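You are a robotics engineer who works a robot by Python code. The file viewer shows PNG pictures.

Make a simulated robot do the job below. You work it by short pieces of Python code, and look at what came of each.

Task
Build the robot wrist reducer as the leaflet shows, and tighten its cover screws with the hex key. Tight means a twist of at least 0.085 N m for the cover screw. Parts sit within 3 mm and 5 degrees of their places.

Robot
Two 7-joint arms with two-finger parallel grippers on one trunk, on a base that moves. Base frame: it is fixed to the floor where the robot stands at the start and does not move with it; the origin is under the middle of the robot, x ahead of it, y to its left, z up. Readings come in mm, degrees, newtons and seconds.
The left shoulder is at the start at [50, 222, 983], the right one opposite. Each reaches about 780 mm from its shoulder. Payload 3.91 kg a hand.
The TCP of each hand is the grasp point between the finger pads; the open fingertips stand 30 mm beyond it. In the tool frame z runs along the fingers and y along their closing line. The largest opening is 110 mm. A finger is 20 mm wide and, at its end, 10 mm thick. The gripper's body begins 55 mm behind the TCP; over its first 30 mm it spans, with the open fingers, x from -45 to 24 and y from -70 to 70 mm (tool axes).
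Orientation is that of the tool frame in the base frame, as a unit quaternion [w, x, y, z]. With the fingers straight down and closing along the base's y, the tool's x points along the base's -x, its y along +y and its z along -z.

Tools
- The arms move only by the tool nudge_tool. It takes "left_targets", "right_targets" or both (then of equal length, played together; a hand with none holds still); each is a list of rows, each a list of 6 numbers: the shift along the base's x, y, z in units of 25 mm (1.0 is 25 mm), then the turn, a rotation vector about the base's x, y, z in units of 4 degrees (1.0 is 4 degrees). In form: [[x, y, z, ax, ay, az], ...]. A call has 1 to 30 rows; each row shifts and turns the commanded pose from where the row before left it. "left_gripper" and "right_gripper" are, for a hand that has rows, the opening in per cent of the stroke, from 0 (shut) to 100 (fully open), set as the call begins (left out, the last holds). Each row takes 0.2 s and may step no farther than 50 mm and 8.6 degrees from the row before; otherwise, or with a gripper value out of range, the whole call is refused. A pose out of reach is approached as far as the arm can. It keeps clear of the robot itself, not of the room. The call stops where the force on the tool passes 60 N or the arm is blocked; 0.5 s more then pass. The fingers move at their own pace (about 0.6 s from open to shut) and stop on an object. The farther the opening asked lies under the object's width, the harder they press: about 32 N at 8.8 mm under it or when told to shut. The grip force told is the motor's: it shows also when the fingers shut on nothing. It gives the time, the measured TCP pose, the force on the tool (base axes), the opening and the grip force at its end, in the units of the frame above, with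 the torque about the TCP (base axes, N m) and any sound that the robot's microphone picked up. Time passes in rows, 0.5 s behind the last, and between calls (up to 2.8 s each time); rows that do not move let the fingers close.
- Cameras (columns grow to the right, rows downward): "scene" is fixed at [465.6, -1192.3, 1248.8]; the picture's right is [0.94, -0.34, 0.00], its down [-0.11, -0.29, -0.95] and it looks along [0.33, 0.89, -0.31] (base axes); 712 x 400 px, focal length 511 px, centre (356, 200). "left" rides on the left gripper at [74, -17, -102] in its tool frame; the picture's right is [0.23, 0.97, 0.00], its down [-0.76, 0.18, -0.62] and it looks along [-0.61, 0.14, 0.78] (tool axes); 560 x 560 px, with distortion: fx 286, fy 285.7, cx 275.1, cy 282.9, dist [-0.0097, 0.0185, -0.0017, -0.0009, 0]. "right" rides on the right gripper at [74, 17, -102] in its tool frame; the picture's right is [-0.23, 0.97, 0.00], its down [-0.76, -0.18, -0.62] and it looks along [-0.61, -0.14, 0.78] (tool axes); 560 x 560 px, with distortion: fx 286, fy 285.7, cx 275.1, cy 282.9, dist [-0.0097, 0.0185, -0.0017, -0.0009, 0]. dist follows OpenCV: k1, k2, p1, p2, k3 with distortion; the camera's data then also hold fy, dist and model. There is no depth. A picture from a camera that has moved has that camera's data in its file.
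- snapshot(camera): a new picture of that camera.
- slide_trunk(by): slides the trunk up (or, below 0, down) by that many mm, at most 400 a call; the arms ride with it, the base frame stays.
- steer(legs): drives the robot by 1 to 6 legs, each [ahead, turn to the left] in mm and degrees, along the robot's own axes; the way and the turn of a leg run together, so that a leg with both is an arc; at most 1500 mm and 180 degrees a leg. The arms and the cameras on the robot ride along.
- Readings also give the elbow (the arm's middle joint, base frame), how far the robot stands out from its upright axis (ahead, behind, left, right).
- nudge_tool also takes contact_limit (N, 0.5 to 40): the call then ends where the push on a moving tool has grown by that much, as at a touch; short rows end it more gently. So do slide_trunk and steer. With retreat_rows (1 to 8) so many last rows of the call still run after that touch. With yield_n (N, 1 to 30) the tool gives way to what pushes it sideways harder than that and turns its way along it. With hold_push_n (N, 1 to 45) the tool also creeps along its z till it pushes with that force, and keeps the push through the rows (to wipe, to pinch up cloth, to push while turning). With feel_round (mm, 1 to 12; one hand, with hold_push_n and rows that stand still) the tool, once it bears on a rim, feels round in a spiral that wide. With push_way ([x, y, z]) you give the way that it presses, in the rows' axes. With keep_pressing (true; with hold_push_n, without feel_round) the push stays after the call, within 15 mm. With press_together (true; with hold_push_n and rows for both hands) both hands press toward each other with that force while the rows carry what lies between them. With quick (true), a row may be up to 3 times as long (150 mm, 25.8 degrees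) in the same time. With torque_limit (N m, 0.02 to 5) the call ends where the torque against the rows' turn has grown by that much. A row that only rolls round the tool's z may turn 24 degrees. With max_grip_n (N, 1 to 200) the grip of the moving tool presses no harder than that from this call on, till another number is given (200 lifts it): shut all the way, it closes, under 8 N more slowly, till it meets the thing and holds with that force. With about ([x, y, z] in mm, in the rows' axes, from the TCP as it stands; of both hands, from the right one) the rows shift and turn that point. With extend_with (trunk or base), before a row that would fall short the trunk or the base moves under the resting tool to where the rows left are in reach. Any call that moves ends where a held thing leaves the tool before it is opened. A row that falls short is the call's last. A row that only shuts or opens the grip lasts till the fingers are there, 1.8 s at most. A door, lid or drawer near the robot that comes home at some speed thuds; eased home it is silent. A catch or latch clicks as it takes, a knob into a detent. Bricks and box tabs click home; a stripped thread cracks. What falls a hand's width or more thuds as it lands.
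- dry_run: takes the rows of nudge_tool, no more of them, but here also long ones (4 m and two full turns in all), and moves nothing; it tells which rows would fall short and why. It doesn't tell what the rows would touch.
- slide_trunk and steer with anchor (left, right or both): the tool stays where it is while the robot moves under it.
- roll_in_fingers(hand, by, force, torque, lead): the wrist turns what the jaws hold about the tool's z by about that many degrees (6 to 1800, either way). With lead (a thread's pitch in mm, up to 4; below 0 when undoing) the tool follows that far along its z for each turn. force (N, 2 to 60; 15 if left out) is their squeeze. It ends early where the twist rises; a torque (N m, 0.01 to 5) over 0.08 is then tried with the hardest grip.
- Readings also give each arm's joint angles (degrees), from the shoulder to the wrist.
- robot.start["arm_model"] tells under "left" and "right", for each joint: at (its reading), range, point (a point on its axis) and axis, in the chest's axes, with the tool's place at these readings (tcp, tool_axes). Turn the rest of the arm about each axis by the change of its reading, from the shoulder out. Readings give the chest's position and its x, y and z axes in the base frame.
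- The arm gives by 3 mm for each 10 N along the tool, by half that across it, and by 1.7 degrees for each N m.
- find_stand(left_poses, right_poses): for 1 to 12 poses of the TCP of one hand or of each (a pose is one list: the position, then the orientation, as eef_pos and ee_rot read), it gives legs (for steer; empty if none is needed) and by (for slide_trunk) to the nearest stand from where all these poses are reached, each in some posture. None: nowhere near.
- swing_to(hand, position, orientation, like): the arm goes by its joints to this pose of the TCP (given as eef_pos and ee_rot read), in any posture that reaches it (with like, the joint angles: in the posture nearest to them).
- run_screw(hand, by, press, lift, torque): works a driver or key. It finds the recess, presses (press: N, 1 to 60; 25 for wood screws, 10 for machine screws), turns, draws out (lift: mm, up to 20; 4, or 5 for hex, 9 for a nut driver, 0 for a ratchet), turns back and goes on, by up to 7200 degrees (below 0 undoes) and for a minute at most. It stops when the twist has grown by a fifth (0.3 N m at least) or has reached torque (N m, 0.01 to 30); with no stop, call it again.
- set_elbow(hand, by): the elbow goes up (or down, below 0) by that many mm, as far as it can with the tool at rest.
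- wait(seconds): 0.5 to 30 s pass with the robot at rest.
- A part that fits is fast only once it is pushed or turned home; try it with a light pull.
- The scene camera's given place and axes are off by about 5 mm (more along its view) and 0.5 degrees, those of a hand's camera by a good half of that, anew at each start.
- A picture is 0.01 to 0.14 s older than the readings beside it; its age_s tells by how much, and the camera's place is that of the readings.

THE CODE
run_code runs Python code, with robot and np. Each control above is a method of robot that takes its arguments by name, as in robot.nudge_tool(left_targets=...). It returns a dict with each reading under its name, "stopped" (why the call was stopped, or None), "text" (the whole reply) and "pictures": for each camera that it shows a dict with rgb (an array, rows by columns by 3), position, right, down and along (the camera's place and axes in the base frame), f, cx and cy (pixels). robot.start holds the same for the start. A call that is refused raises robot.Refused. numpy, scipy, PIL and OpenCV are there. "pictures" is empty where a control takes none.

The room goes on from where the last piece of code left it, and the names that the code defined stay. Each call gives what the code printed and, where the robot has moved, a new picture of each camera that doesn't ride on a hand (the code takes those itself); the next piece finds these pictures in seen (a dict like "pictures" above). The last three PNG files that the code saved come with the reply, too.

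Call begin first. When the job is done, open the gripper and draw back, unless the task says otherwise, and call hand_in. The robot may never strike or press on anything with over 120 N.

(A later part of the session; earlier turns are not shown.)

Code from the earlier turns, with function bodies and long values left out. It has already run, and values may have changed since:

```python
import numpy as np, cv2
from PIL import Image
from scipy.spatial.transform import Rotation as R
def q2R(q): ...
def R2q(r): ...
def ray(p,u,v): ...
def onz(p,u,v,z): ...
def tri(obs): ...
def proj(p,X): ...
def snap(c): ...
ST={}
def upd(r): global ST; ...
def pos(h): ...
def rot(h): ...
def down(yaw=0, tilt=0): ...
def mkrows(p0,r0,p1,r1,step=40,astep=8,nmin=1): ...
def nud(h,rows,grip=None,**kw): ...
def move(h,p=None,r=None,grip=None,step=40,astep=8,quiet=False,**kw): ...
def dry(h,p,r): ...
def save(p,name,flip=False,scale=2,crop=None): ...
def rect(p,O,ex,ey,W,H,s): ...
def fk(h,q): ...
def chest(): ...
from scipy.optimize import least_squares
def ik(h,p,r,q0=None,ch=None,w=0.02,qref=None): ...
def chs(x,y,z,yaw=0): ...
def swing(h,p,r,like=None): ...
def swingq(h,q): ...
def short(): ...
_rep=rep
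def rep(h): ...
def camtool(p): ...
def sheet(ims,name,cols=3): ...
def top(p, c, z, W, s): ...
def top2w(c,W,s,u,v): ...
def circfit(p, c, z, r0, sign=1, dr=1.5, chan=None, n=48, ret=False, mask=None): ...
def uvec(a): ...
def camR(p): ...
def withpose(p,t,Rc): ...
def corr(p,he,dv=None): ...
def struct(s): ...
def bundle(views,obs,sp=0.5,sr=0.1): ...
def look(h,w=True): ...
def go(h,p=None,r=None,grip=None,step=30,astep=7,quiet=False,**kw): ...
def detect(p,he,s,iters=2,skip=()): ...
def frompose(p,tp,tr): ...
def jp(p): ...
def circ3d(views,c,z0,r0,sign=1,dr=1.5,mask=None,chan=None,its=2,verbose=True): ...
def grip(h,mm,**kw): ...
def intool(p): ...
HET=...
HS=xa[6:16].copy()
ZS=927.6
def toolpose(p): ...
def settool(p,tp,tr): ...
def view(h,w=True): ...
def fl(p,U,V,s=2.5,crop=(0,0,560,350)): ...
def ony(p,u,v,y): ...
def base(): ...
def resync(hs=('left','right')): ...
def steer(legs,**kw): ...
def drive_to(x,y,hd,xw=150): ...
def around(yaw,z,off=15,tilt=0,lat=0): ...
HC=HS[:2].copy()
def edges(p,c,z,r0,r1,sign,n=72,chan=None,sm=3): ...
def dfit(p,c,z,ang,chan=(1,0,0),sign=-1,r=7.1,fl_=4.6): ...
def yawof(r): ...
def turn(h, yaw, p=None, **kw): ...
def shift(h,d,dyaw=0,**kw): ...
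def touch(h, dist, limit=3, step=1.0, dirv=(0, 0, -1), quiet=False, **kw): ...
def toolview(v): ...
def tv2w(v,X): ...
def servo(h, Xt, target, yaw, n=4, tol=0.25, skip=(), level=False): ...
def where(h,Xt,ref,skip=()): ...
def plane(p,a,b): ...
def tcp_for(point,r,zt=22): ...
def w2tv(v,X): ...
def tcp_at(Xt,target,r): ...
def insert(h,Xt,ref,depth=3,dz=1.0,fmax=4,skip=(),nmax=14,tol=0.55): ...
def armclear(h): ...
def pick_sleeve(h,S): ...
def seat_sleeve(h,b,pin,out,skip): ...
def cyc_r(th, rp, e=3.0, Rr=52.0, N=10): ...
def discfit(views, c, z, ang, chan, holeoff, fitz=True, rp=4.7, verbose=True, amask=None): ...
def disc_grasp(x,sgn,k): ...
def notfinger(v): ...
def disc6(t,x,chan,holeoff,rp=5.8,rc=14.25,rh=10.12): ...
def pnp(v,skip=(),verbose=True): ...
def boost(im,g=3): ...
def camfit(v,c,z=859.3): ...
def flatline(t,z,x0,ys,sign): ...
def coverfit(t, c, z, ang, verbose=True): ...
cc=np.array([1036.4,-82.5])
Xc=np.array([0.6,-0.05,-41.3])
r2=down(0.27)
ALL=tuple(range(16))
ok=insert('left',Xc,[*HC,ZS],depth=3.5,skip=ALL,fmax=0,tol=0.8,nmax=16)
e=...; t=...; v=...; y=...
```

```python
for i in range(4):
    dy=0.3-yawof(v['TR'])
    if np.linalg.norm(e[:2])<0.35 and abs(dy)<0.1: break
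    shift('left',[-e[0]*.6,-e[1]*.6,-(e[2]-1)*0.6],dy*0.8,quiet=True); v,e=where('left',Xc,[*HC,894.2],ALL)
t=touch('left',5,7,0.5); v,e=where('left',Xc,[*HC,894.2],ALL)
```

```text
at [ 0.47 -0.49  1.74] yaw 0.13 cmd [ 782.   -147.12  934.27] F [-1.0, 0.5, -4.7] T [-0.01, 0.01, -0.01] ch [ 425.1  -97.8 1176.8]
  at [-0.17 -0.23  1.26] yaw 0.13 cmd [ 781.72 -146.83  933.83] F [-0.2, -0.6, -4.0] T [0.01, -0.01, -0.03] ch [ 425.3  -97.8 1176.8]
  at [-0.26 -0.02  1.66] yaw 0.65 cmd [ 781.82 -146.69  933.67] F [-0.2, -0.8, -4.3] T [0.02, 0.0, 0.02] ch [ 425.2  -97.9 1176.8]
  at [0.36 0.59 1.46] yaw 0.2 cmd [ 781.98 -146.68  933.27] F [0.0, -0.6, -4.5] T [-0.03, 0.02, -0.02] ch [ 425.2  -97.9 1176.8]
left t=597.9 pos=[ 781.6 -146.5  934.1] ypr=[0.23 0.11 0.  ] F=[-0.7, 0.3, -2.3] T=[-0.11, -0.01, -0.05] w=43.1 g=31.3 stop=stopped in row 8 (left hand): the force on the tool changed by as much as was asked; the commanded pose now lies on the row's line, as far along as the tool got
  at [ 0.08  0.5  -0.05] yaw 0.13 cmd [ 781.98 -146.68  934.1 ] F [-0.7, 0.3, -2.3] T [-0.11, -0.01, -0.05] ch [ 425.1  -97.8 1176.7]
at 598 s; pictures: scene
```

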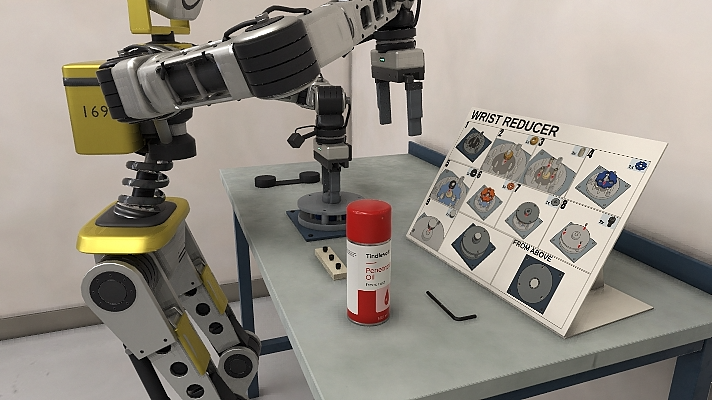

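```python
grip('left',60); shift('left',[0,0,40],step=10); grip('left',110)
POST=struct(HS)[:3]; ZC=902.2; HV=[]
def cam_over(h,P,z,yaw,tilt=15):
    r=down(yaw,tilt); return np.array([P[0],P[1],z])-r.apply(HET[h][0]),r
for k,yw in [(1,-60),(0,-170),(2,-60)]:
    p,r=cam_over('left',POST[k],1085 if k<2 else 1085,yw,8); go('left',p,r); v=pnp(view('left'),skip=ALL); HV.append((k,v)); coverfit(v,HC,ZC,0.25)
sheet([boost(top(v,POST[k],ZC,14,36),2.2) for k,v in HV],'a')
save(HV[0][1],'b',True,2.5,(0,0,560,350))
```

```text
left t=600.3 pos=[ 779.9 -146.6  973.4] ypr=[0.23 0.11 0.  ] F=[0.6, 0.6, -0.7] T=[-0.01, 0.05, 0.03] w=59.9 g=0.0 stop=None
left t=603.7 pos=[ 791.2 -129.9  975.2] ypr=[-60.17   7.71   0.04] F=[-0.4, -0.2, 0.1] T=[-0.01, -0.02, 0.0] w=109.5 g=0.1 stop=None
pnp n 2 d [ 0.07 -0.39  0.02 -0.02 -0.   -0.07] rms 0.12
cover [0, 1] [ 781.51 -145.85  902.45   -0.     -0.01   -0.04] [-0.  -0.   0.   0.  -0.  -0.   0.1]
left t=607.8 pos=[ 791.6 -173.6  973.9] ypr=[-170.25    7.97   -0.36] F=[-0.2, -0.2, -0.1] T=[-0.01, 0.03, 0.03] w=109.5 g=0.0 stop=None
pnp n 3 d [ 0.18 -0.06  1.07  0.   -0.03 -0.01] rms 0.09
cover [0, 2] [ 781.8  -145.78  902.68   -0.01    0.01   -0.05] [ 0.   0.  -0.  -0.  -0.   0.   0.2]
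left t=612.0 pos=[ 789.9 -247.5  972.4] ypr=[-59.75   8.12   0.1 ] F=[0.0, 0.0, -0.4] T=[-0.01, -0.01, -0.05] w=109.5 g=0.1 stop=None
pnp n 2 d [ 0.87 -0.05  0.16 -0.   -0.05 -0.02] rms 0.07
cover [0, 2] [ 781.29 -145.73  902.3     0.     -0.      0.08] [-0.  -0.   0.   0.   0.  -0.   0.1]
at 612 s; pictures: scene, a.png, b.png
```

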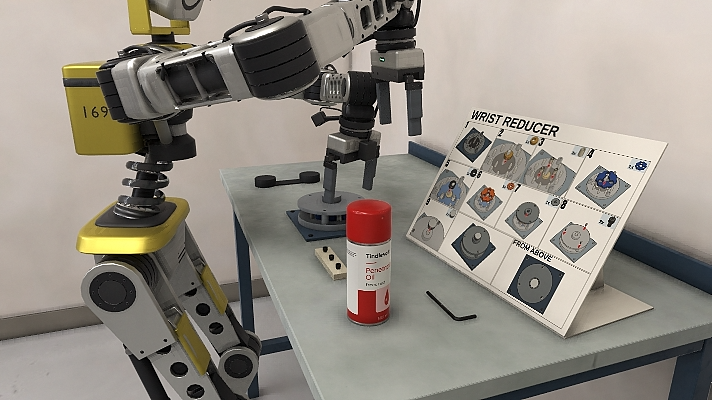

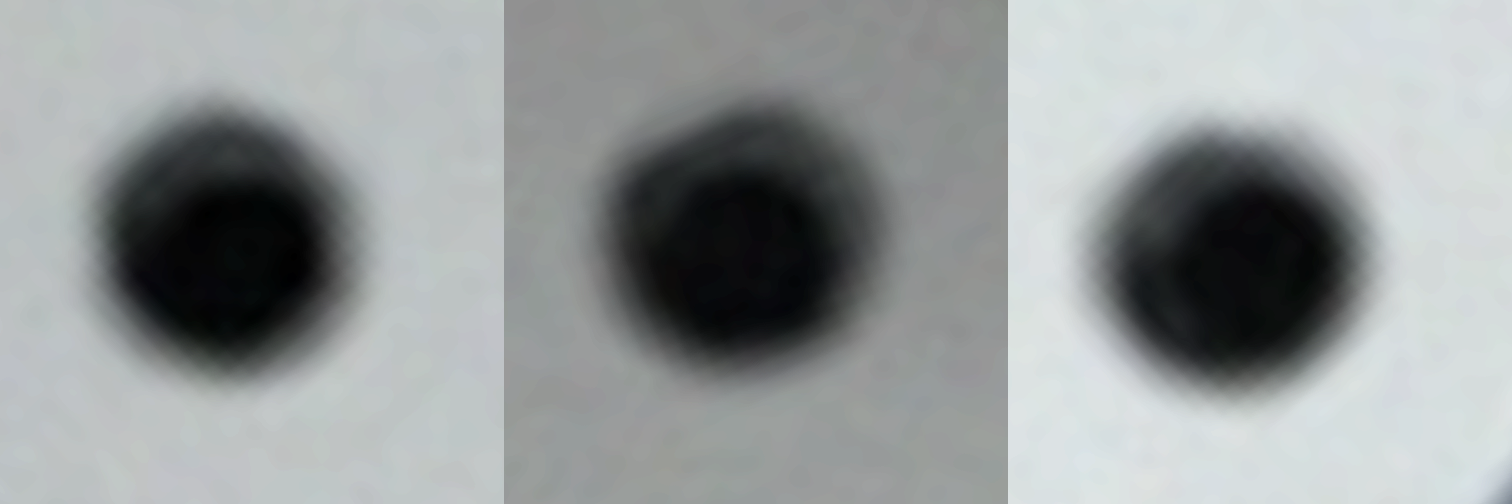

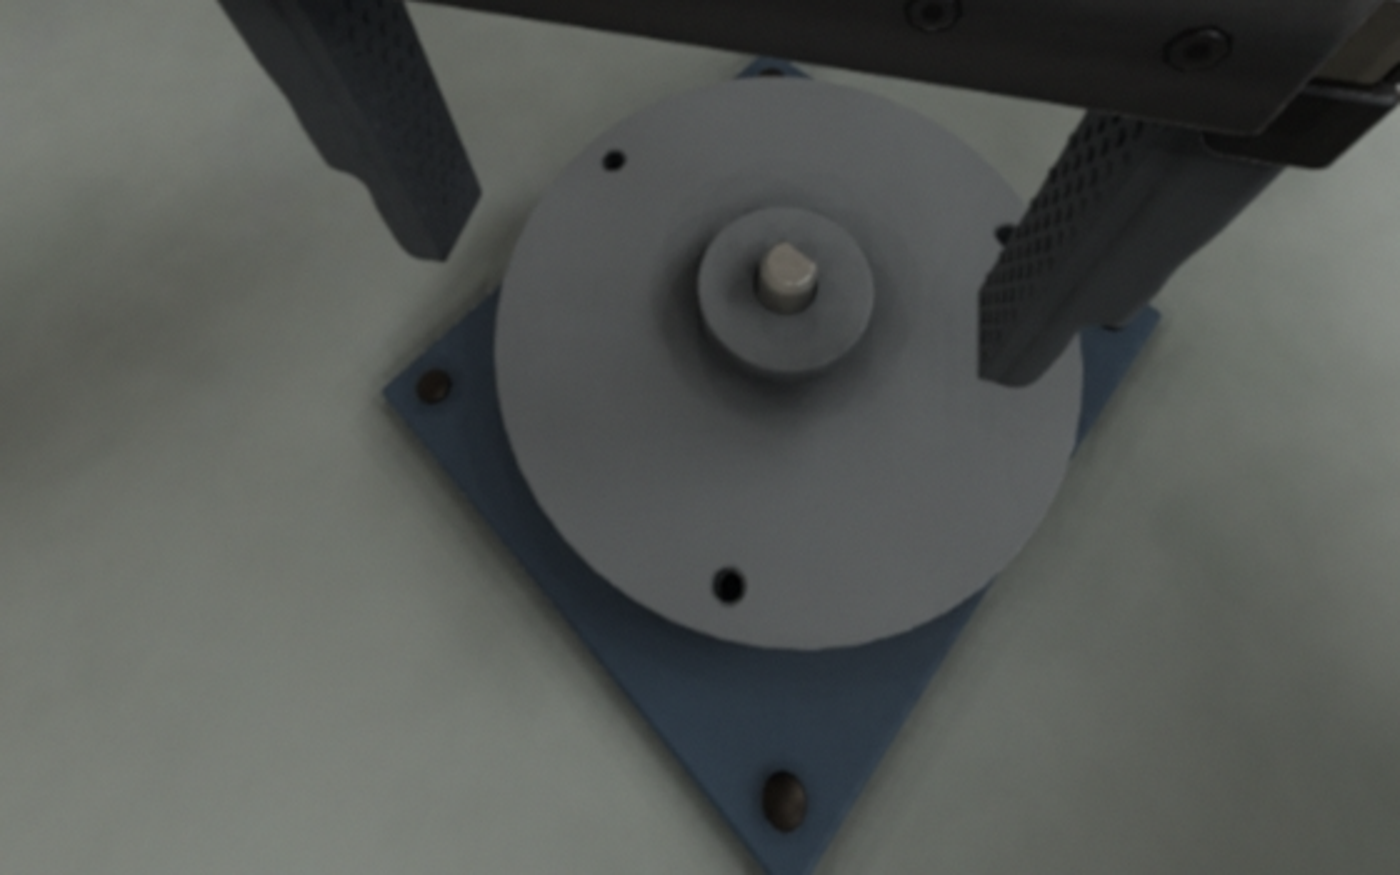

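```python
go('left',[810,-100,1040],down(-40)); go('left',[850,130,1060],down(-10,-5))
steer([[-40,0]])
RK=np.array([714,-378.]); SV=[]
for p,r in [([725,-370,990],down(0)),([715,-365,930],down(-90)),([735,-372,925],down(-170+360*0))][:2]:
    go('right',p,r,step=20); SV.append(view('right')); print(armclear('right'),ST['right_joint angles'])
go('right',[715,-340,915],down(-20,-25),step=20); SV.append(view('right')); print(armclear('right'),ST['right_joint angles'])
sheet([boost(top(p,RK,875,130,6),1.5) for p in SV[:2]],'a',2)
save(SV[2],'b',True,3,(80,20,480,330))
```

```text
left t=614.2 pos=[ 807.2 -100.3 1039.8] ypr=[-39.88   0.14  -0.29] F=[0.5, -0.4, 1.4] T=[0.01, 0.0, -0.01] w=109.5 g=0.0 stop=None
left t=616.3 pos=[ 848.2  129.7 1058. ] ypr=[-9.99 -5.19 -0.12] F=[-0.2, -0.1, 0.2] T=[-0.01, 0.01, 0.01] w=109.5 g=0.0 stop=None
steer None [386.2 -88.1 -15.1] 1177.7
right t=619.5 pos=[ 723.6 -369.2  987.7] ypr=[ 0.11 -0.11  0.11] F=[-0.4, -0.6, -0.6] T=[0.01, 0.02, 0.01] w=109.9 g=0.1 stop=None
175 [87.1, 49.6, -86.1, 114.4, 89.1, -92.0, 49.6]
right t=623.0 pos=[ 715.2 -364.2  928.6] ypr=[-90.08  -0.16   0.  ] F=[0.0, 0.2, 0.5] T=[0.02, 0.03, 0.04] w=109.9 g=0.0 stop=None
141 [77.5, 49.3, -87.5, 115.2, 79.6, -87.2, 140.6]
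right t=626.1 pos=[ 715.4 -339.   913.8] ypr=[-19.58 -25.08  -0.01] F=[-0.2, 0.4, -0.4] T=[-0.01, 0.01, -0.01] w=109.9 g=0.1 stop=None
165 [83.3, 48.1, -103.4, 131.6, 48.9, -80.4, 94.6]
at 627 s; pictures: scene, a.png, b.png
```

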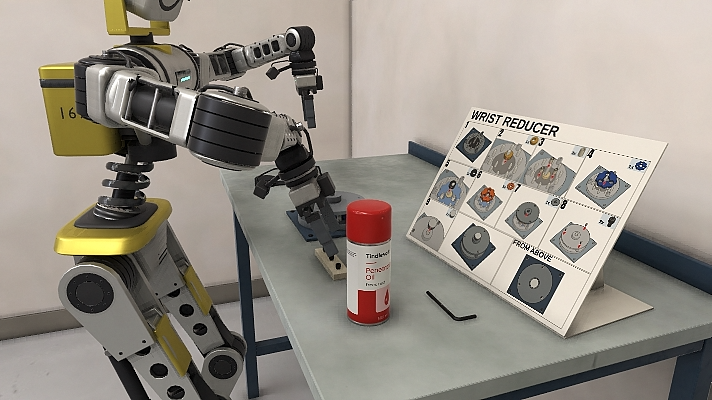

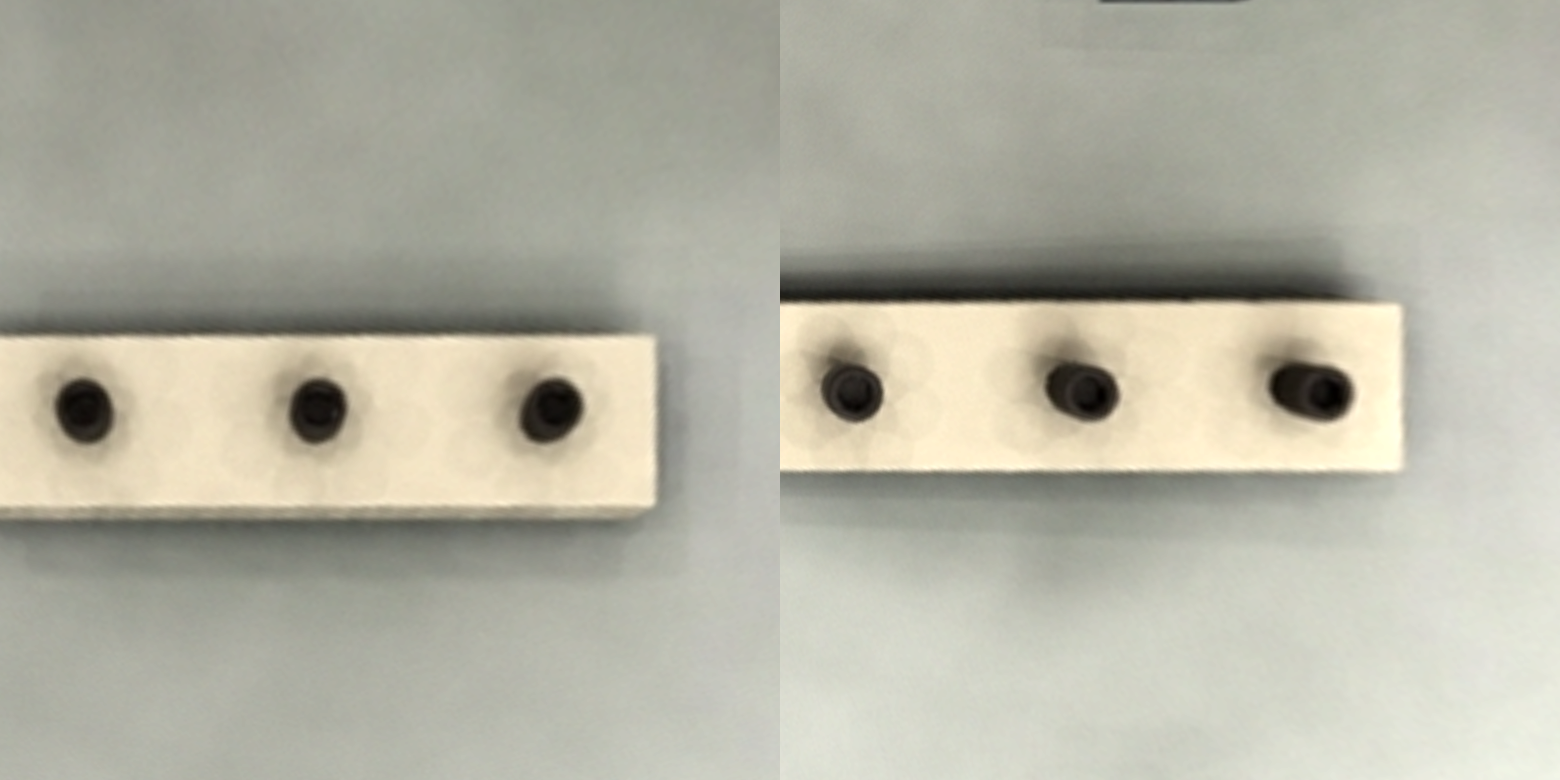

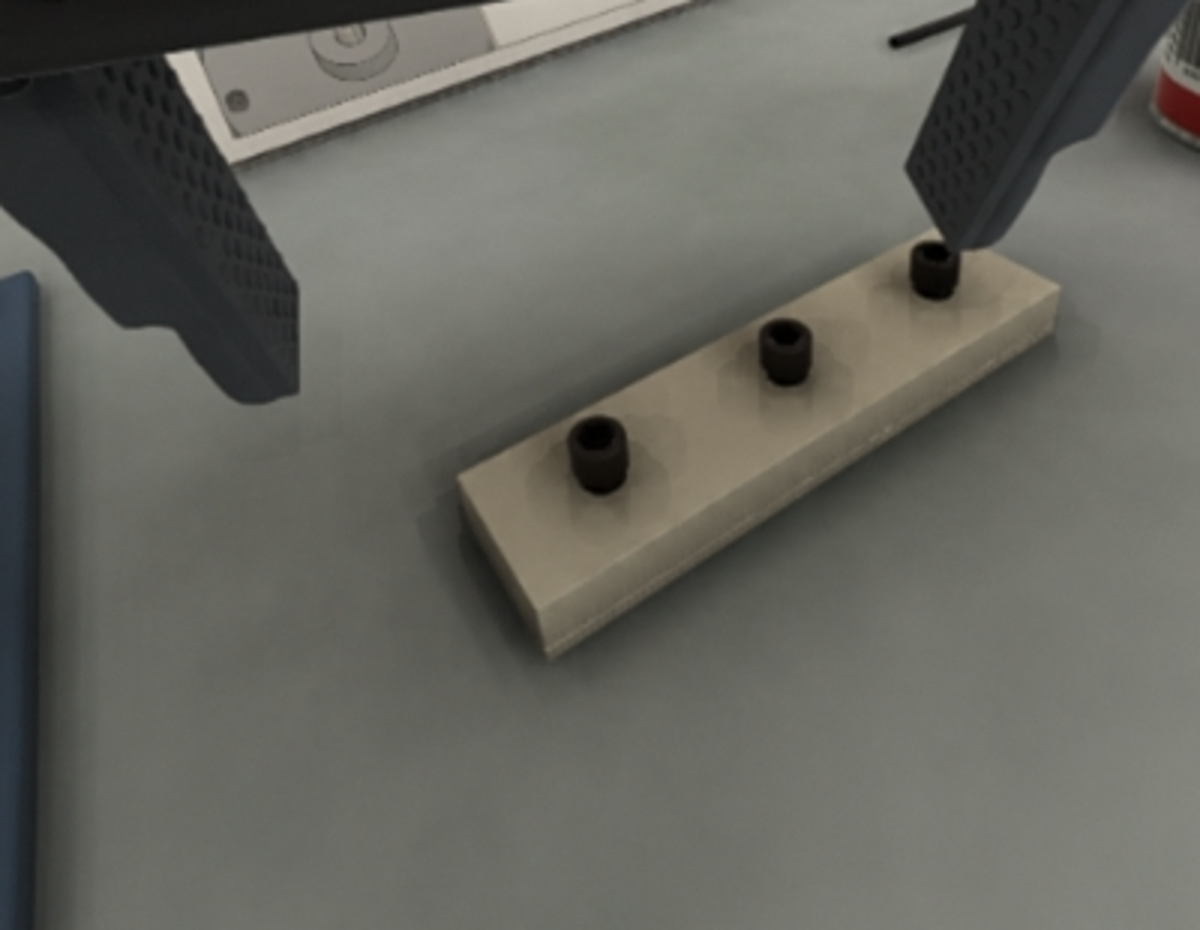

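```python
def tp(p,c,z,W,s,u,v): 
    uv=proj(p,[*top2w(c,W,s,u,v),z])[0]; return (p,uv[0],uv[1])
cr=(80,20,480,330); SC=[]
for a,b,c_ in [((84,406),(73,394),(597,432)),((319,405),(311,393),(785,333)),((556,404),(547,393),(934,251))]:
    X,e=tri([tp(SV[0],RK,875,130,6,*a),tp(SV[1],RK,875,130,6,*b),fl(SV[2],*c_,3,cr)]); print(X,e); SC.append(X)
print('rack',tri([tp(SV[0],RK,875,130,6,656,507),tp(SV[1],RK,875,130,6,623,471),fl(SV[2],1060,287,3,cr)]))
def headfit(v,c,z,r0=4.9):
    az=np.degrees(np.arctan2(c[1]-v['position'][1],c[0]-v['position'][0]))
    return circfit(v,c,z,r0,-1,dr=1.5,mask=lambda a:np.abs((a-az+180)%360-180)<100)
for X in SC: print([headfit(p,X,X[2]) for p in SV])
p=SV[2]; X=SC[0]; d=X-p['position']; d[2]=0; d/=np.linalg.norm(d); ex_=np.cross(d,[0,0,1])
Image.fromarray(boost(rect(p,X-15*ex_+[0,0,10]-d*4.9,ex_,[0,0,-1],30,35,25),2)).save('a.png')
```

```text
[ 712.59 -326.58  871.21] [0.17, 0.57, 0.53]
[ 712.74 -366.72  870.96] [0.24, 0.19, 0.21]
[ 712.9  -406.74  871.23] [0.15, 0.18, 0.1]
rack (array([ 697.52, -426.96,  861.88]), [0.3, 0.47, 0.39])
[(array([ 712.37, -326.38]), np.float64(4.699252460071845), 0.047647964421904554), (array([ 712.84, -326.3 ]), np.float64(4.820197769713628), 0.0015973624658478514), (array([ 711.86, -326.46]), np.float64(4.757681071559315), 0.043582955505717)]
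[(array([ 712.47, -366.43]), np.float64(4.724031694631378), 0.0015766589659138575), (array([ 712.81, -366.66]), np.float64(4.757100322378529), 0.04690769603800593), (array([ 712.33, -366.62]), np.float64(4.671610494141195), 0.047871728843163375)]
[(array([ 712.37, -406.4 ]), np.float64(4.7677630568298195), 0.006708705839941764), (array([ 712.88, -406.64]), np.float64(4.733108403872552), 0.047159292535968955), (array([ 712.21, -406.24]), np.float64(4.629832666240589), 0.0933103123302148)]
at 627 s; pictures: a.png
```

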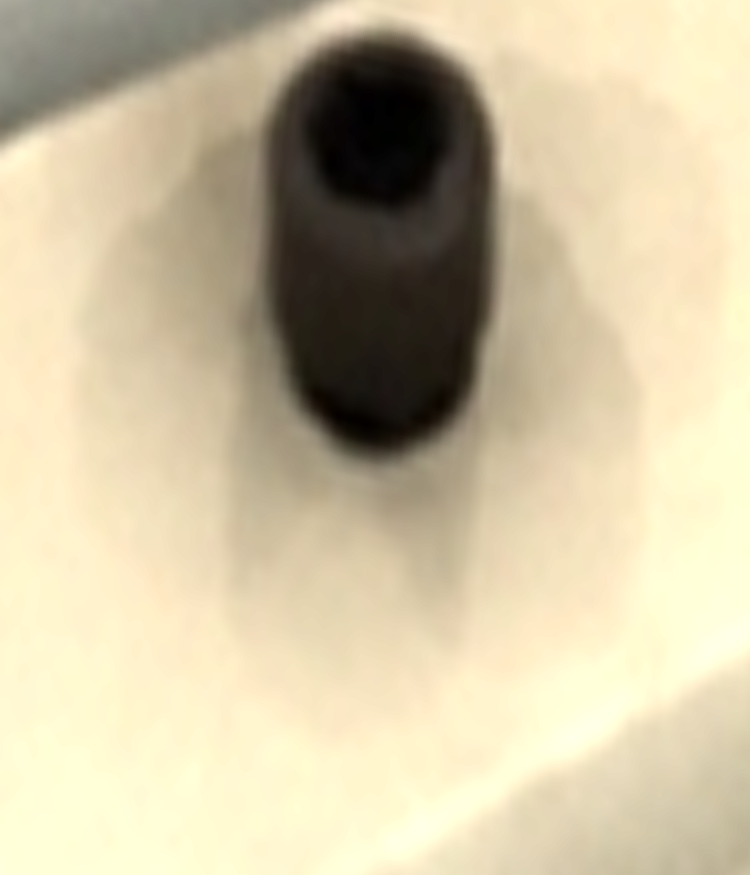

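```python
def pick_screw(h,X,yaw=0,zt=895.3):
    go(h,[X[0],X[1],935],down(yaw),grip=20,max_grip_n=200); go(h,[X[0],X[1],908],step=8,quiet=True)
    for i in range(7):
        v=view(h); f=headfit(v,X,871.1); e=np.r_[f[0],zt]-v['TP']-np.r_[v['TR'].apply([0,0,28])[:2],0]; print(' ',f[0],round(f[1],2),e)
        if i>0 and np.linalg.norm(e[:2])<0.5 and abs(e[2])<0.8: break
        shift(h,e*(1 if i==0 else 0.7),quiet=True,step=4)
    pre=w2tv(v,[*f[0],871.1])
    nud(h,[[0]*6]*8,grip=0,max_grip_n=15); rep(h)
    v2=view(h); print('pre',pre,'z',v2['TP'][2])
    t=touch(h,16,5,1,dirv=(0,0,1)); 
    if not t: shift(h,[0,0,25],step=8)
    v3=view(h)
    sheet([boost(cv2.resize(p['rgb'][180:290,220:330][::-1,::-1],None,fx=5,fy=5,interpolation=cv2.INTER_CUBIC),2) for p in (v,v2,v3)],'a',3)
    return pre,v3
go('right',[712,-330,950],down(0))
pre,v3=pick_screw('right',SC[0])
```

```text
right t=628.7 pos=[ 712.2 -329.7  949.1] ypr=[0.11 0.11 0.23] F=[-0.8, 0.3, -0.1] T=[0.0, 0.01, 0.02] w=109.9 g=0.1 stop=None
right t=629.5 pos=[ 713.1 -326.   933.5] ypr=[0.11 0.11 0.23] F=[-0.5, -0.8, -0.3] T=[-0.05, 0.02, -0.04] w=21.9 g=0.1 stop=None
  [ 712.78 -326.45] 4.74 [ -0.5   -1.04 -10.52]
  [ 712.51 -327.53] 4.8 [ 0.64  0.89 -1.22]
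  [ 712.33 -326.81] 4.73 [ 0.09 -0.49  0.05]
  [ 712.38 -326.91] 4.67 [ 0.14 -0.49  0.05]
  [ 711.22 -326.96] 4.69 [-0.81 -0.07  0.82]
  [ 711.24 -326.96] 4.7 [-0.78 -0.01  0.82]
  [ 712.78 -327.6 ] 4.75 [ 1.04 -0.57 -0.58]
right t=640.3 pos=[ 711.1 -326.7  894. ] ypr=[0.11 0.11 0.23] F=[0.1, -0.2, 0.0] T=[-0.02, 0.0, 0.04] w=8.7 g=17.9 stop=None
pre [  1.03  -0.56 -24.77] z 894.3493108540229
right t=644.4 pos=[ 712.1 -327.5  911.5] ypr=[0.11 0.11 0.23] F=[0.1, -0.5, 0.3] T=[0.02, -0.03, 0.0] w=8.7 g=17.9 stop=None
right t=645.6 pos=[ 711.7 -327.2  937. ] ypr=[ 0.11 -0.    0.23] F=[0.1, 0.3, -0.3] T=[0.01, -0.01, 0.01] w=8.7 g=17.7 stop=None
at 646 s; pictures: scene, a.png
```

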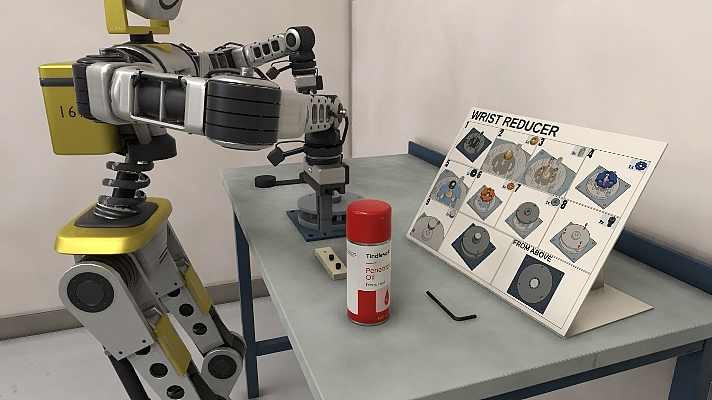

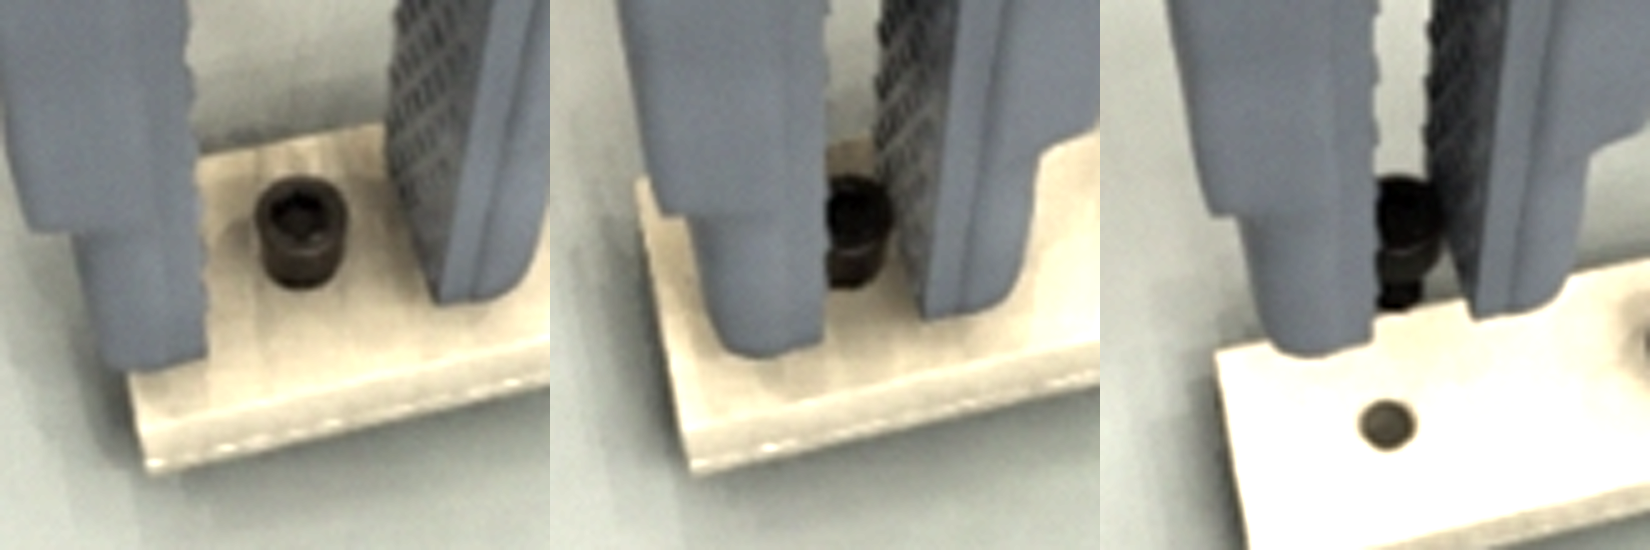

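```python
def aim(h,target,dist,az,el,off=12):
    # camera looks at target from direction (az, el); target 'off' degrees from the tool's z, toward the fingers
    r=down(az+180,-(90-el-off)); cam=np.array(target,float)+dist*np.array([*(uvec(az)*np.cos(np.radians(el))),np.sin(np.radians(el))])
    return cam-r.apply(HET[h][0]),r
go('right',[740,-260,990]); go('right',[POST[2,0],POST[2,1],975],down(0))
v=pnp(view('right'),skip=ALL); tgt=tv2w(v,[0,0,-35]); print(tgt)
p,r=aim('left',tgt,200,70,25); print(p,dry('left',p,r))
go('left',[850,60,1060],down(-90,-30)); go('left',p,r); print(ST['left_joint angles'],ST['left_elbow'])
u=pnp(view('left'),skip=ALL)
def side(u,c,W,H,s):
    d=np.array(c)-u['position']; d[2]=0; d/=np.linalg.norm(d); ex_=np.cross(d,[0,0,1])
    return rect(u,np.array(c)-W/2*ex_+[0,0,H/2],ex_,[0,0,-1],W,H,s),ex_
im,ex_=side(u,tgt,50,50,18); print(ex_); Image.fromarray(boost(im,2)).save('a.png'); save(u,'b',True,2,(0,0,560,350))
```

```text
right t=647.2 pos=[ 738.6 -257.8  987.3] ypr=[0.11 0.11 0.11] F=[-0.6, -0.5, -0.1] T=[-0.01, -0.02, 0.01] w=8.7 g=18.1 stop=None
right t=648.0 pos=[ 749.  -204.6  972.8] ypr=[0.   0.11 0.11] F=[-0.3, 0.1, -0.6] T=[0.02, -0.02, 0.01] w=8.7 g=17.3 stop=None
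pnp n 3 d [-0.41  0.02  0.07  0.    0.03  0.08] rms 0.21
[ 748.24 -204.75  938.34]
[ 783.88 -159.71 1021.  ] every row is in reach
left t=651.4 pos=[ 851.6   60.1 1059.2] ypr=[-89.68 -29.82  -0.25] F=[0.1, 1.3, 0.4] T=[0.0, -0.01, -0.03] w=109.5 g=0.1 stop=None
left t=654.1 pos=[ 787.2 -157.6 1019.3] ypr=[-110.05  -52.68    0.11] F=[0.2, 0.2, 0.3] T=[0.0, -0.01, -0.01] w=109.5 g=0.1 stop=None
[68.8, 46.5, -71.8, 109.5, 110.9, -54.9, -43.9] [744.5, 254.2, 1104.4]
pnp: too few 0
[-0.94  0.35  0.  ]
at 655 s; pictures: scene, a.png, b.png
```

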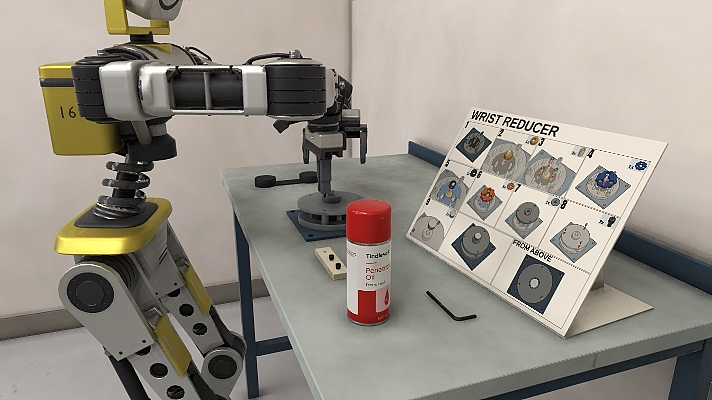

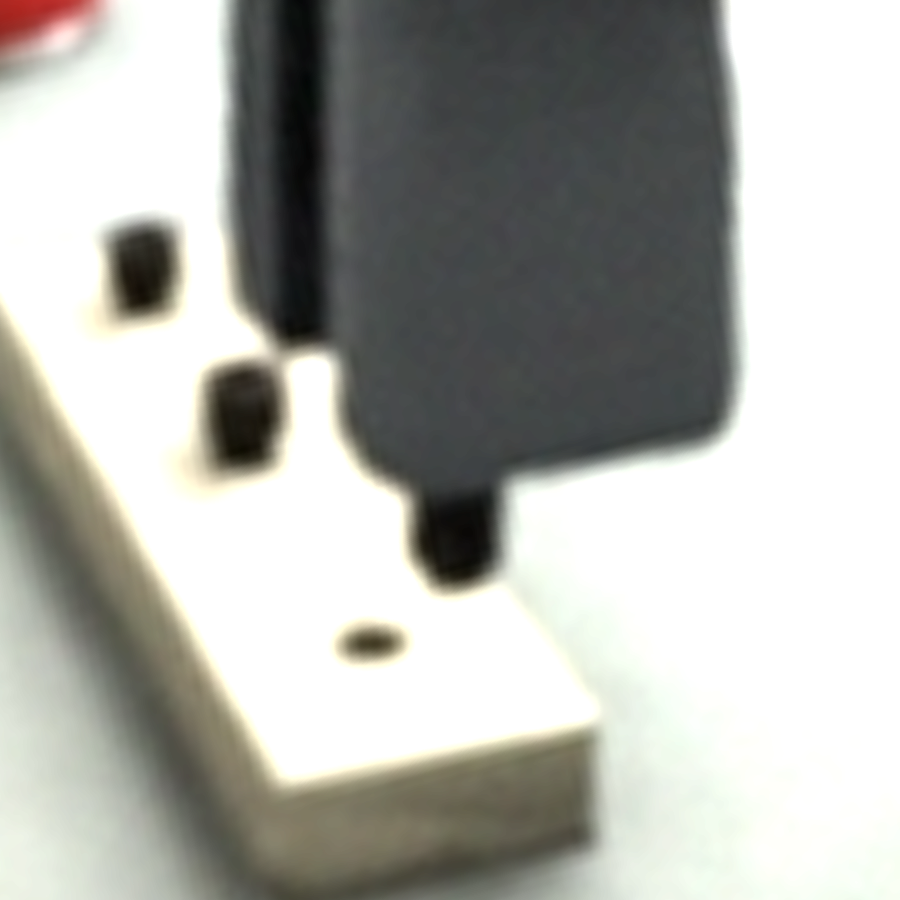

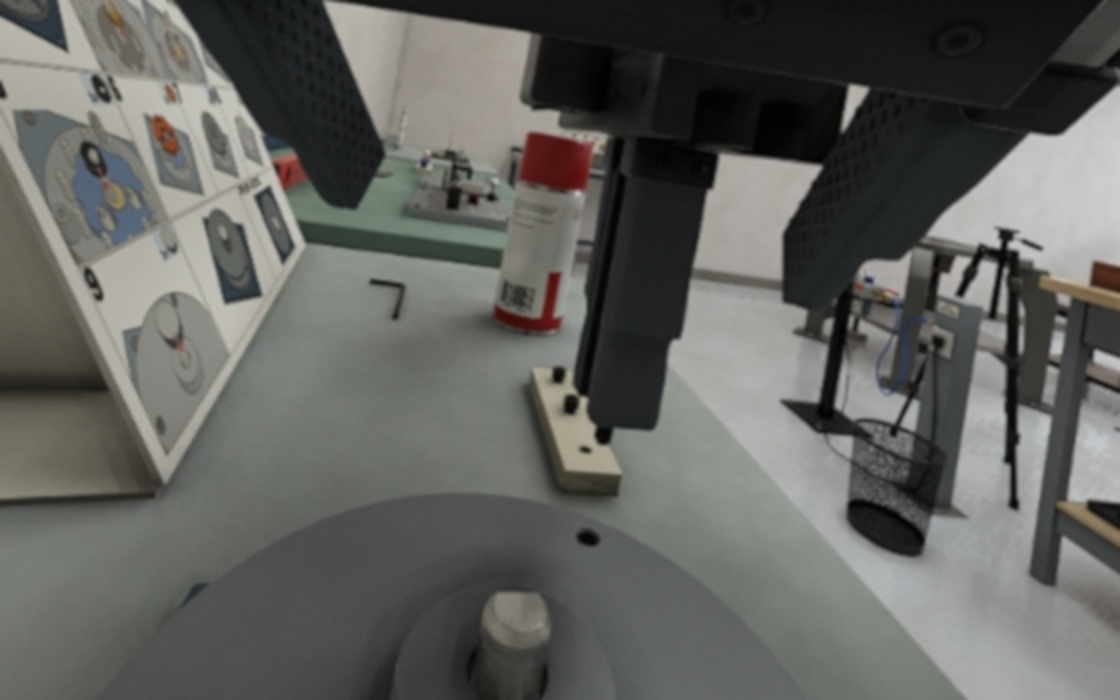

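```python
go('left',[810,-70,1040],step=15); go('left',[850,130,1060],down(-45,-15))
tip=np.array([0.4,0.0,-42.0]); SKA=ALL
def holepos(v,k):
    f=circfit(v,POST[k],ZC,3.43,-1,dr=1.8); return None if f is None else f[0]
v=pnp(view('right'),skip=ALL); hp=holepos(v,2); print(hp-POST[2,:2])
hp=(hp*0.6+POST[2,:2]*0.4)
v=servo('right',tip,[*hp,ZC+4],0,n=3,tol=0.5,skip=ALL)
v=pnp(v,skip=ALL)
save(v,'a',True,4,(120,60,440,330))
```

```text
left t=656.5 pos=[ 811.4  -68.8 1039.9] ypr=[-110.05  -52.68    0.11] F=[0.2, 0.0, 0.3] T=[0.0, 0.01, 0.02] w=109.5 g=0.0 stop=None
left t=659.7 pos=[ 852.   130.1 1058.1] ypr=[-44.77 -15.13  -0.23] F=[0.2, -0.2, 0.5] T=[0.03, -0.01, 0.0] w=109.5 g=0.1 stop=None
pnp n 2 d [-0.41  0.07 -0.03 -0.    0.02  0.11] rms 0.08
[-0.05  0.71]
  err [ -0.56   0.46 -24.56] -0.24 tilt [-0.11  0.24]
  err [-0.29 -1.36 -0.8 ] -0.24 tilt [-0.06  0.28]
  err [0.29 0.51 0.27] -0.25 tilt [-0.09  0.21]
  err [-0.56  0.8  -0.74] -0.22 tilt [-0.04  0.24]
pnp n 2 d [ 0.06 -0.01  0.07 -0.   -0.    0.04] rms 0.05
at 665 s; pictures: scene, a.png
```

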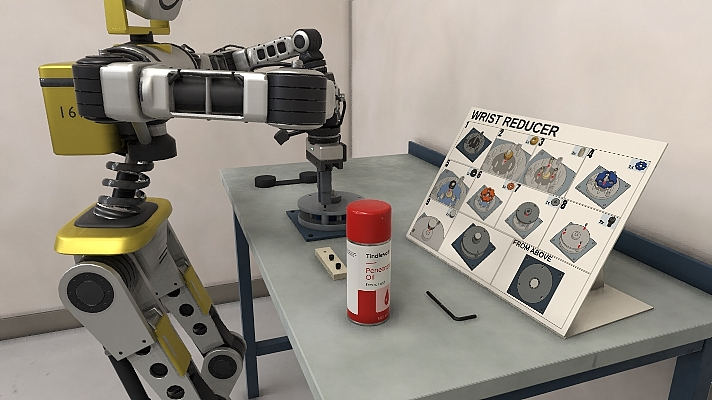

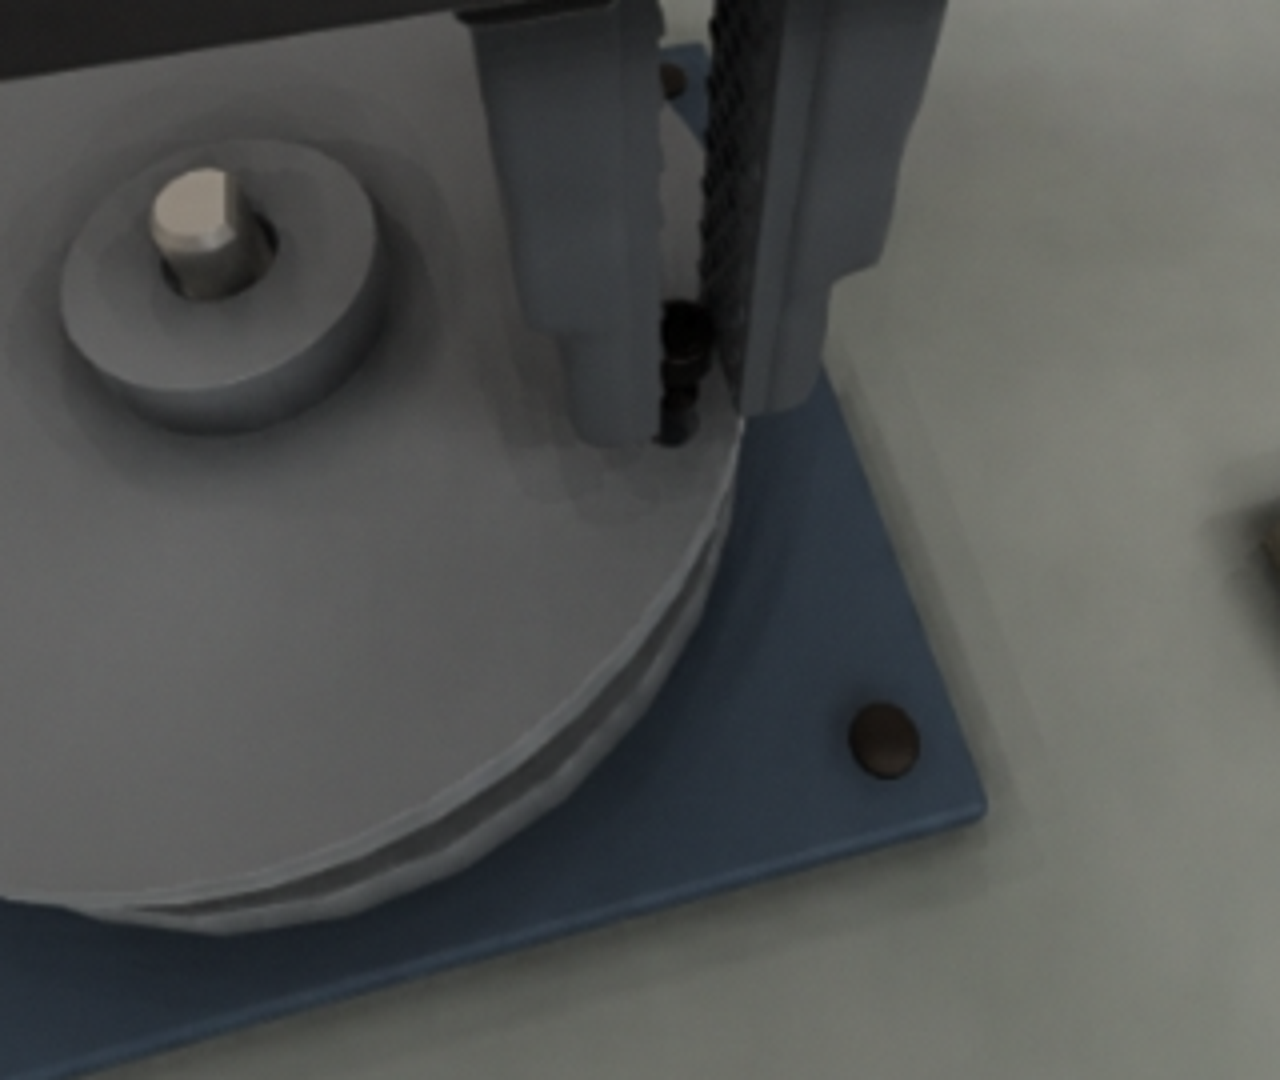

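```python
ok=insert('right',tip,[*hp,ZC],depth=3,skip=ALL,fmax=2.5,tol=0.6,nmax=20); print(ok)
if ok:
    v,e=where('right',tip,[*POST[2,:2],894.2],ALL); shift('right',[-e[0]*.7,-e[1]*.7,0],quiet=True)
    t=touch('right',8,3,0.5); v,e=where('right',tip,[*POST[2,:2],894.2],ALL)
v=view('right'); save(v,'a',True,4,(120,60,440,330))
```

```text
at [ 0.56 -0.8   4.74] yaw 0.23 cmd [ 747.54 -204.99  949.92] F [0.0, -0.1, 0.4] T [0.0, 0.01, -0.01] ch [ 386.5  -87.9 1175.9]
  at [0.19 0.36 3.68] yaw 0.25 cmd [ 747.15 -204.43  948.92] F [0.1, -0.1, -0.5] T [-0.01, 0.0, 0.03] ch [ 386.5  -87.9 1175.9]
  at [-0.47  0.68  2.29] yaw 0.22 cmd [ 747.02 -204.68  947.92] F [-0.3, 0.4, -0.5] T [-0.01, -0.03, -0.02] ch [ 386.5  -87.9 1175.9]
  at [-0.15  0.34  1.78] yaw 0.25 cmd [ 747.35 -205.16  946.92] F [-0.5, -0.1, -0.2] T [0.03, 0.02, 0.0] ch [ 386.5  -87.9 1175.9]
  at [-0.29 -0.57  0.9 ] yaw 0.23 cmd [ 747.46 -205.4   945.92] F [-0.2, -0.8, 0.7] T [-0.02, 0.0, -0.02] ch [ 386.5  -87.9 1175.9]
  at [0.1  0.24 0.71] yaw 0.26 cmd [ 747.66 -204.99  945.92] F [0.0, -0.2, 0.5] T [0.02, -0.02, -0.02] ch [ 386.5  -87.9 1175.9]
  at [ 0.14  0.19 -0.85] yaw 0.23 cmd [ 747.58 -205.16  944.92] F [-0.6, 0.1, -1.0] T [-0.01, 0.0, 0.0] ch [ 386.5  -87.9 1175.9]
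  at [ 0.09  0.23 -1.  ] yaw 0.23 cmd [ 747.49 -205.29  943.92] F [0.4, 1.1, 0.2] T [0.0, -0.01, 0.02] ch [ 386.5  -87.9 1175.9]
  at [ 0.02  0.29 -2.12] yaw 0.22 cmd [ 747.43 -205.46  942.92] F [0.7, -0.3, 0.6] T [-0.02, 0.0, 0.03] ch [ 386.5  -87.9 1175.9]
  at [-1.09 -0.24 -4.  ] yaw 0.24 cmd [ 747.41 -205.66  941.92] F [-0.1, -0.6, -0.4] T [-0.02, -0.02, -0.03] ch [ 386.5  -87.9 1175.9]
True
  at [-1.13  0.2   4.02] yaw 0.24 cmd [ 747.41 -205.66  941.92] F [-0.1, -0.6, -0.4] T [-0.02, -0.02, -0.03] ch [ 386.5  -87.9 1175.9]
right t=673.6 pos=[ 748.  -205.1  935.3] ypr=[0.11 0.11 0.11] F=[-0.4, -0.9, 1.0] T=[-0.01, 0.0, 0.02] w=8.7 g=17.9 stop=stopped in row 15 (right hand): the force on the tool changed by as much as was asked; the commanded pose now lies on the row's line, as far along as the tool got
  at [ 0.11  0.14 -0.38] yaw 0.25 cmd [ 748.2 -205.8  935.3] F [-0.4, -0.9, 1.0] T [-0.01, 0.0, 0.02] ch [ 386.5  -87.9 1175.9]
at 674 s; pictures: scene, a.png
```

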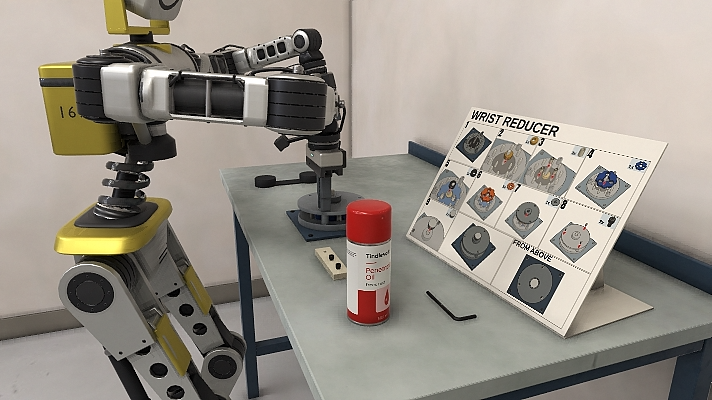

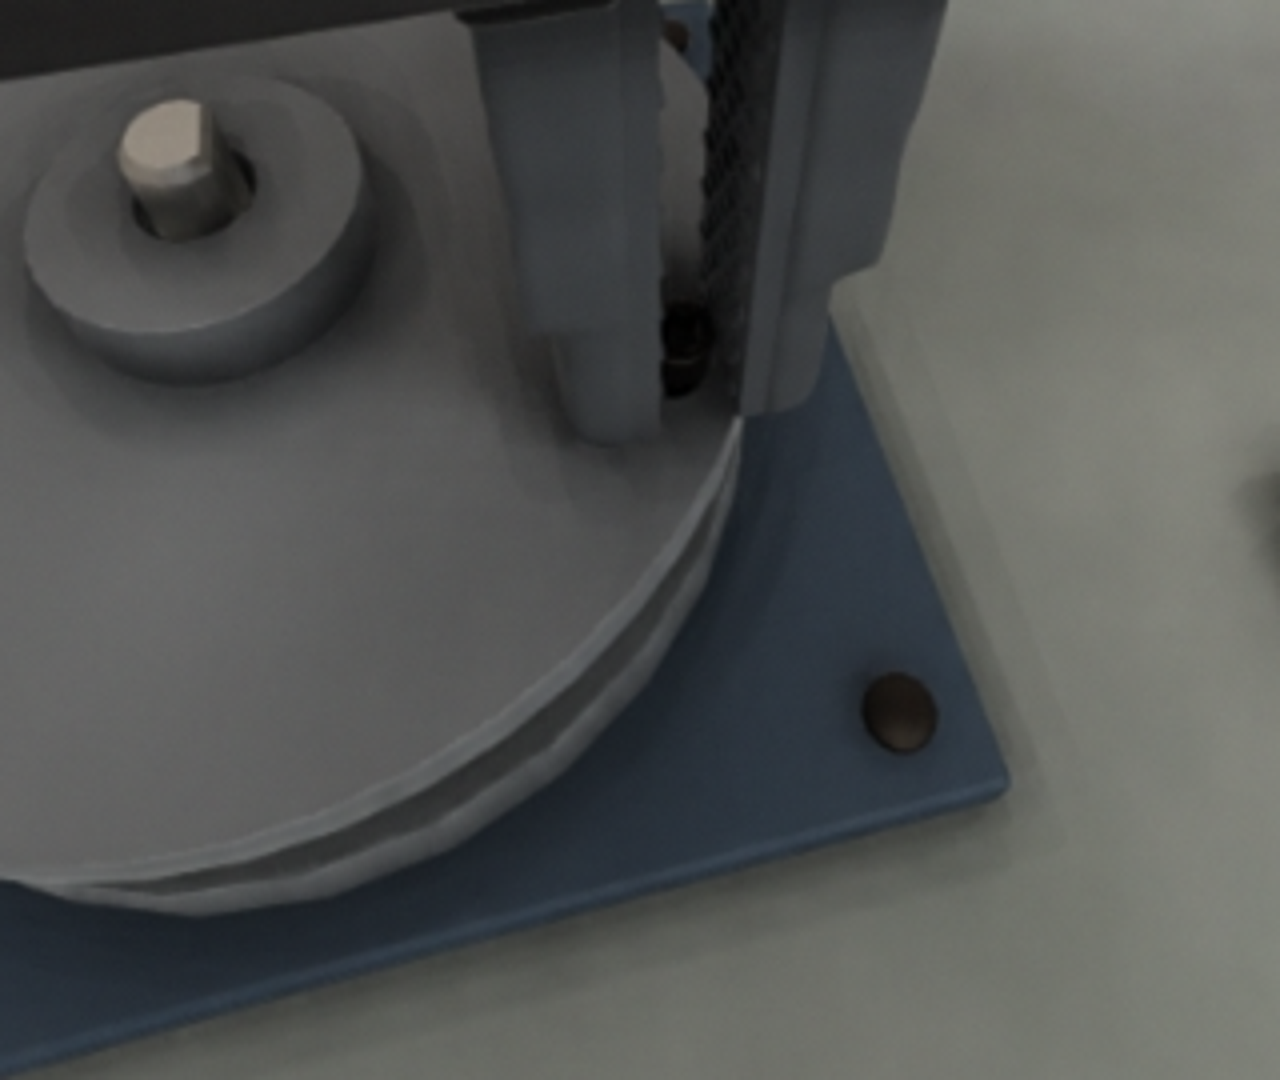

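```python
shift('right',[0,0,-0.6],quiet=True); _rep('right')
r=upd(robot.roll_in_fingers(hand='right',by=540,force=12,lead=1.0)); print(r['text']); resync(['right'])
v=pnp(view('right'),skip=ALL); print(v['TP'],yawof(v['TR']))
save(v,'a',True,4,(120,60,440,330))
```

```text
right t=674.5 pos=[ 748.1 -205.1  935.3] ypr=[0.11 0.23 0.11] F=[-4.7, -1.7, 3.2] T=[-0.04, 0.1, 0.02] w=8.7 g=17.8 stop=None
clock: 706.3
left_eef_pos: [852.0, 130.1, 1058.1]
left_ee_rot: [0.122, 0.378, 0.916, -0.052]
left_force: [-0.8, -0.3, -0.5]
left_mean force: [0.23, 0.24, 0.0]
left_ft_torque: [0.0, 0.0, 0.0]
left_grip_width: 109.5
left_grasp_force: 0.0
left_joint angles: [79.1, 80.6, -64.5, 118.2, 93.6, -88.7, 8.0]
left_elbow: [634.7, 376.6, 1170.0]
right_eef_pos: [747.9, -204.0, 933.0]
right_ee_rot: [0.002, 0.001, 1.0, 0.0]
right_force: [1.4, -0.2, 0.6]
right_mean force: [0.11, 0.22, -0.13]
right_ft_torque: [-0.03, 0.0, -0.01]
right_grip_width: 15.7
right_grasp_force: 0.1
right_joint angles: [65.7, 17.3, -73.3, 104.3, 69.0, -103.8, 65.9]
right_elbow: [617.8, -451.9, 1060.4]
trunk travel left (down, up): [-418.0, 64.0]
robot x, y, heading: [385.9, -86.2, -15.2]
stands out: [439.0, 293.0, 577.0, 351.0]
chest position: [386.5, -87.9, 1175.4]
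chest axes: [[0.9653, -0.261, 0.0], [0.261, 0.9653, 0.0], [0.0, 0.0, 1.0]]
fingers rolled: 540.0
strokes: 4
pnp n 2 d [0.1  0.17 0.2  0.   0.   0.17] rms 0.11
[ 748.79 -204.41  933.52] 0.11894807864469087
at 707 s; pictures: scene, a.png
```

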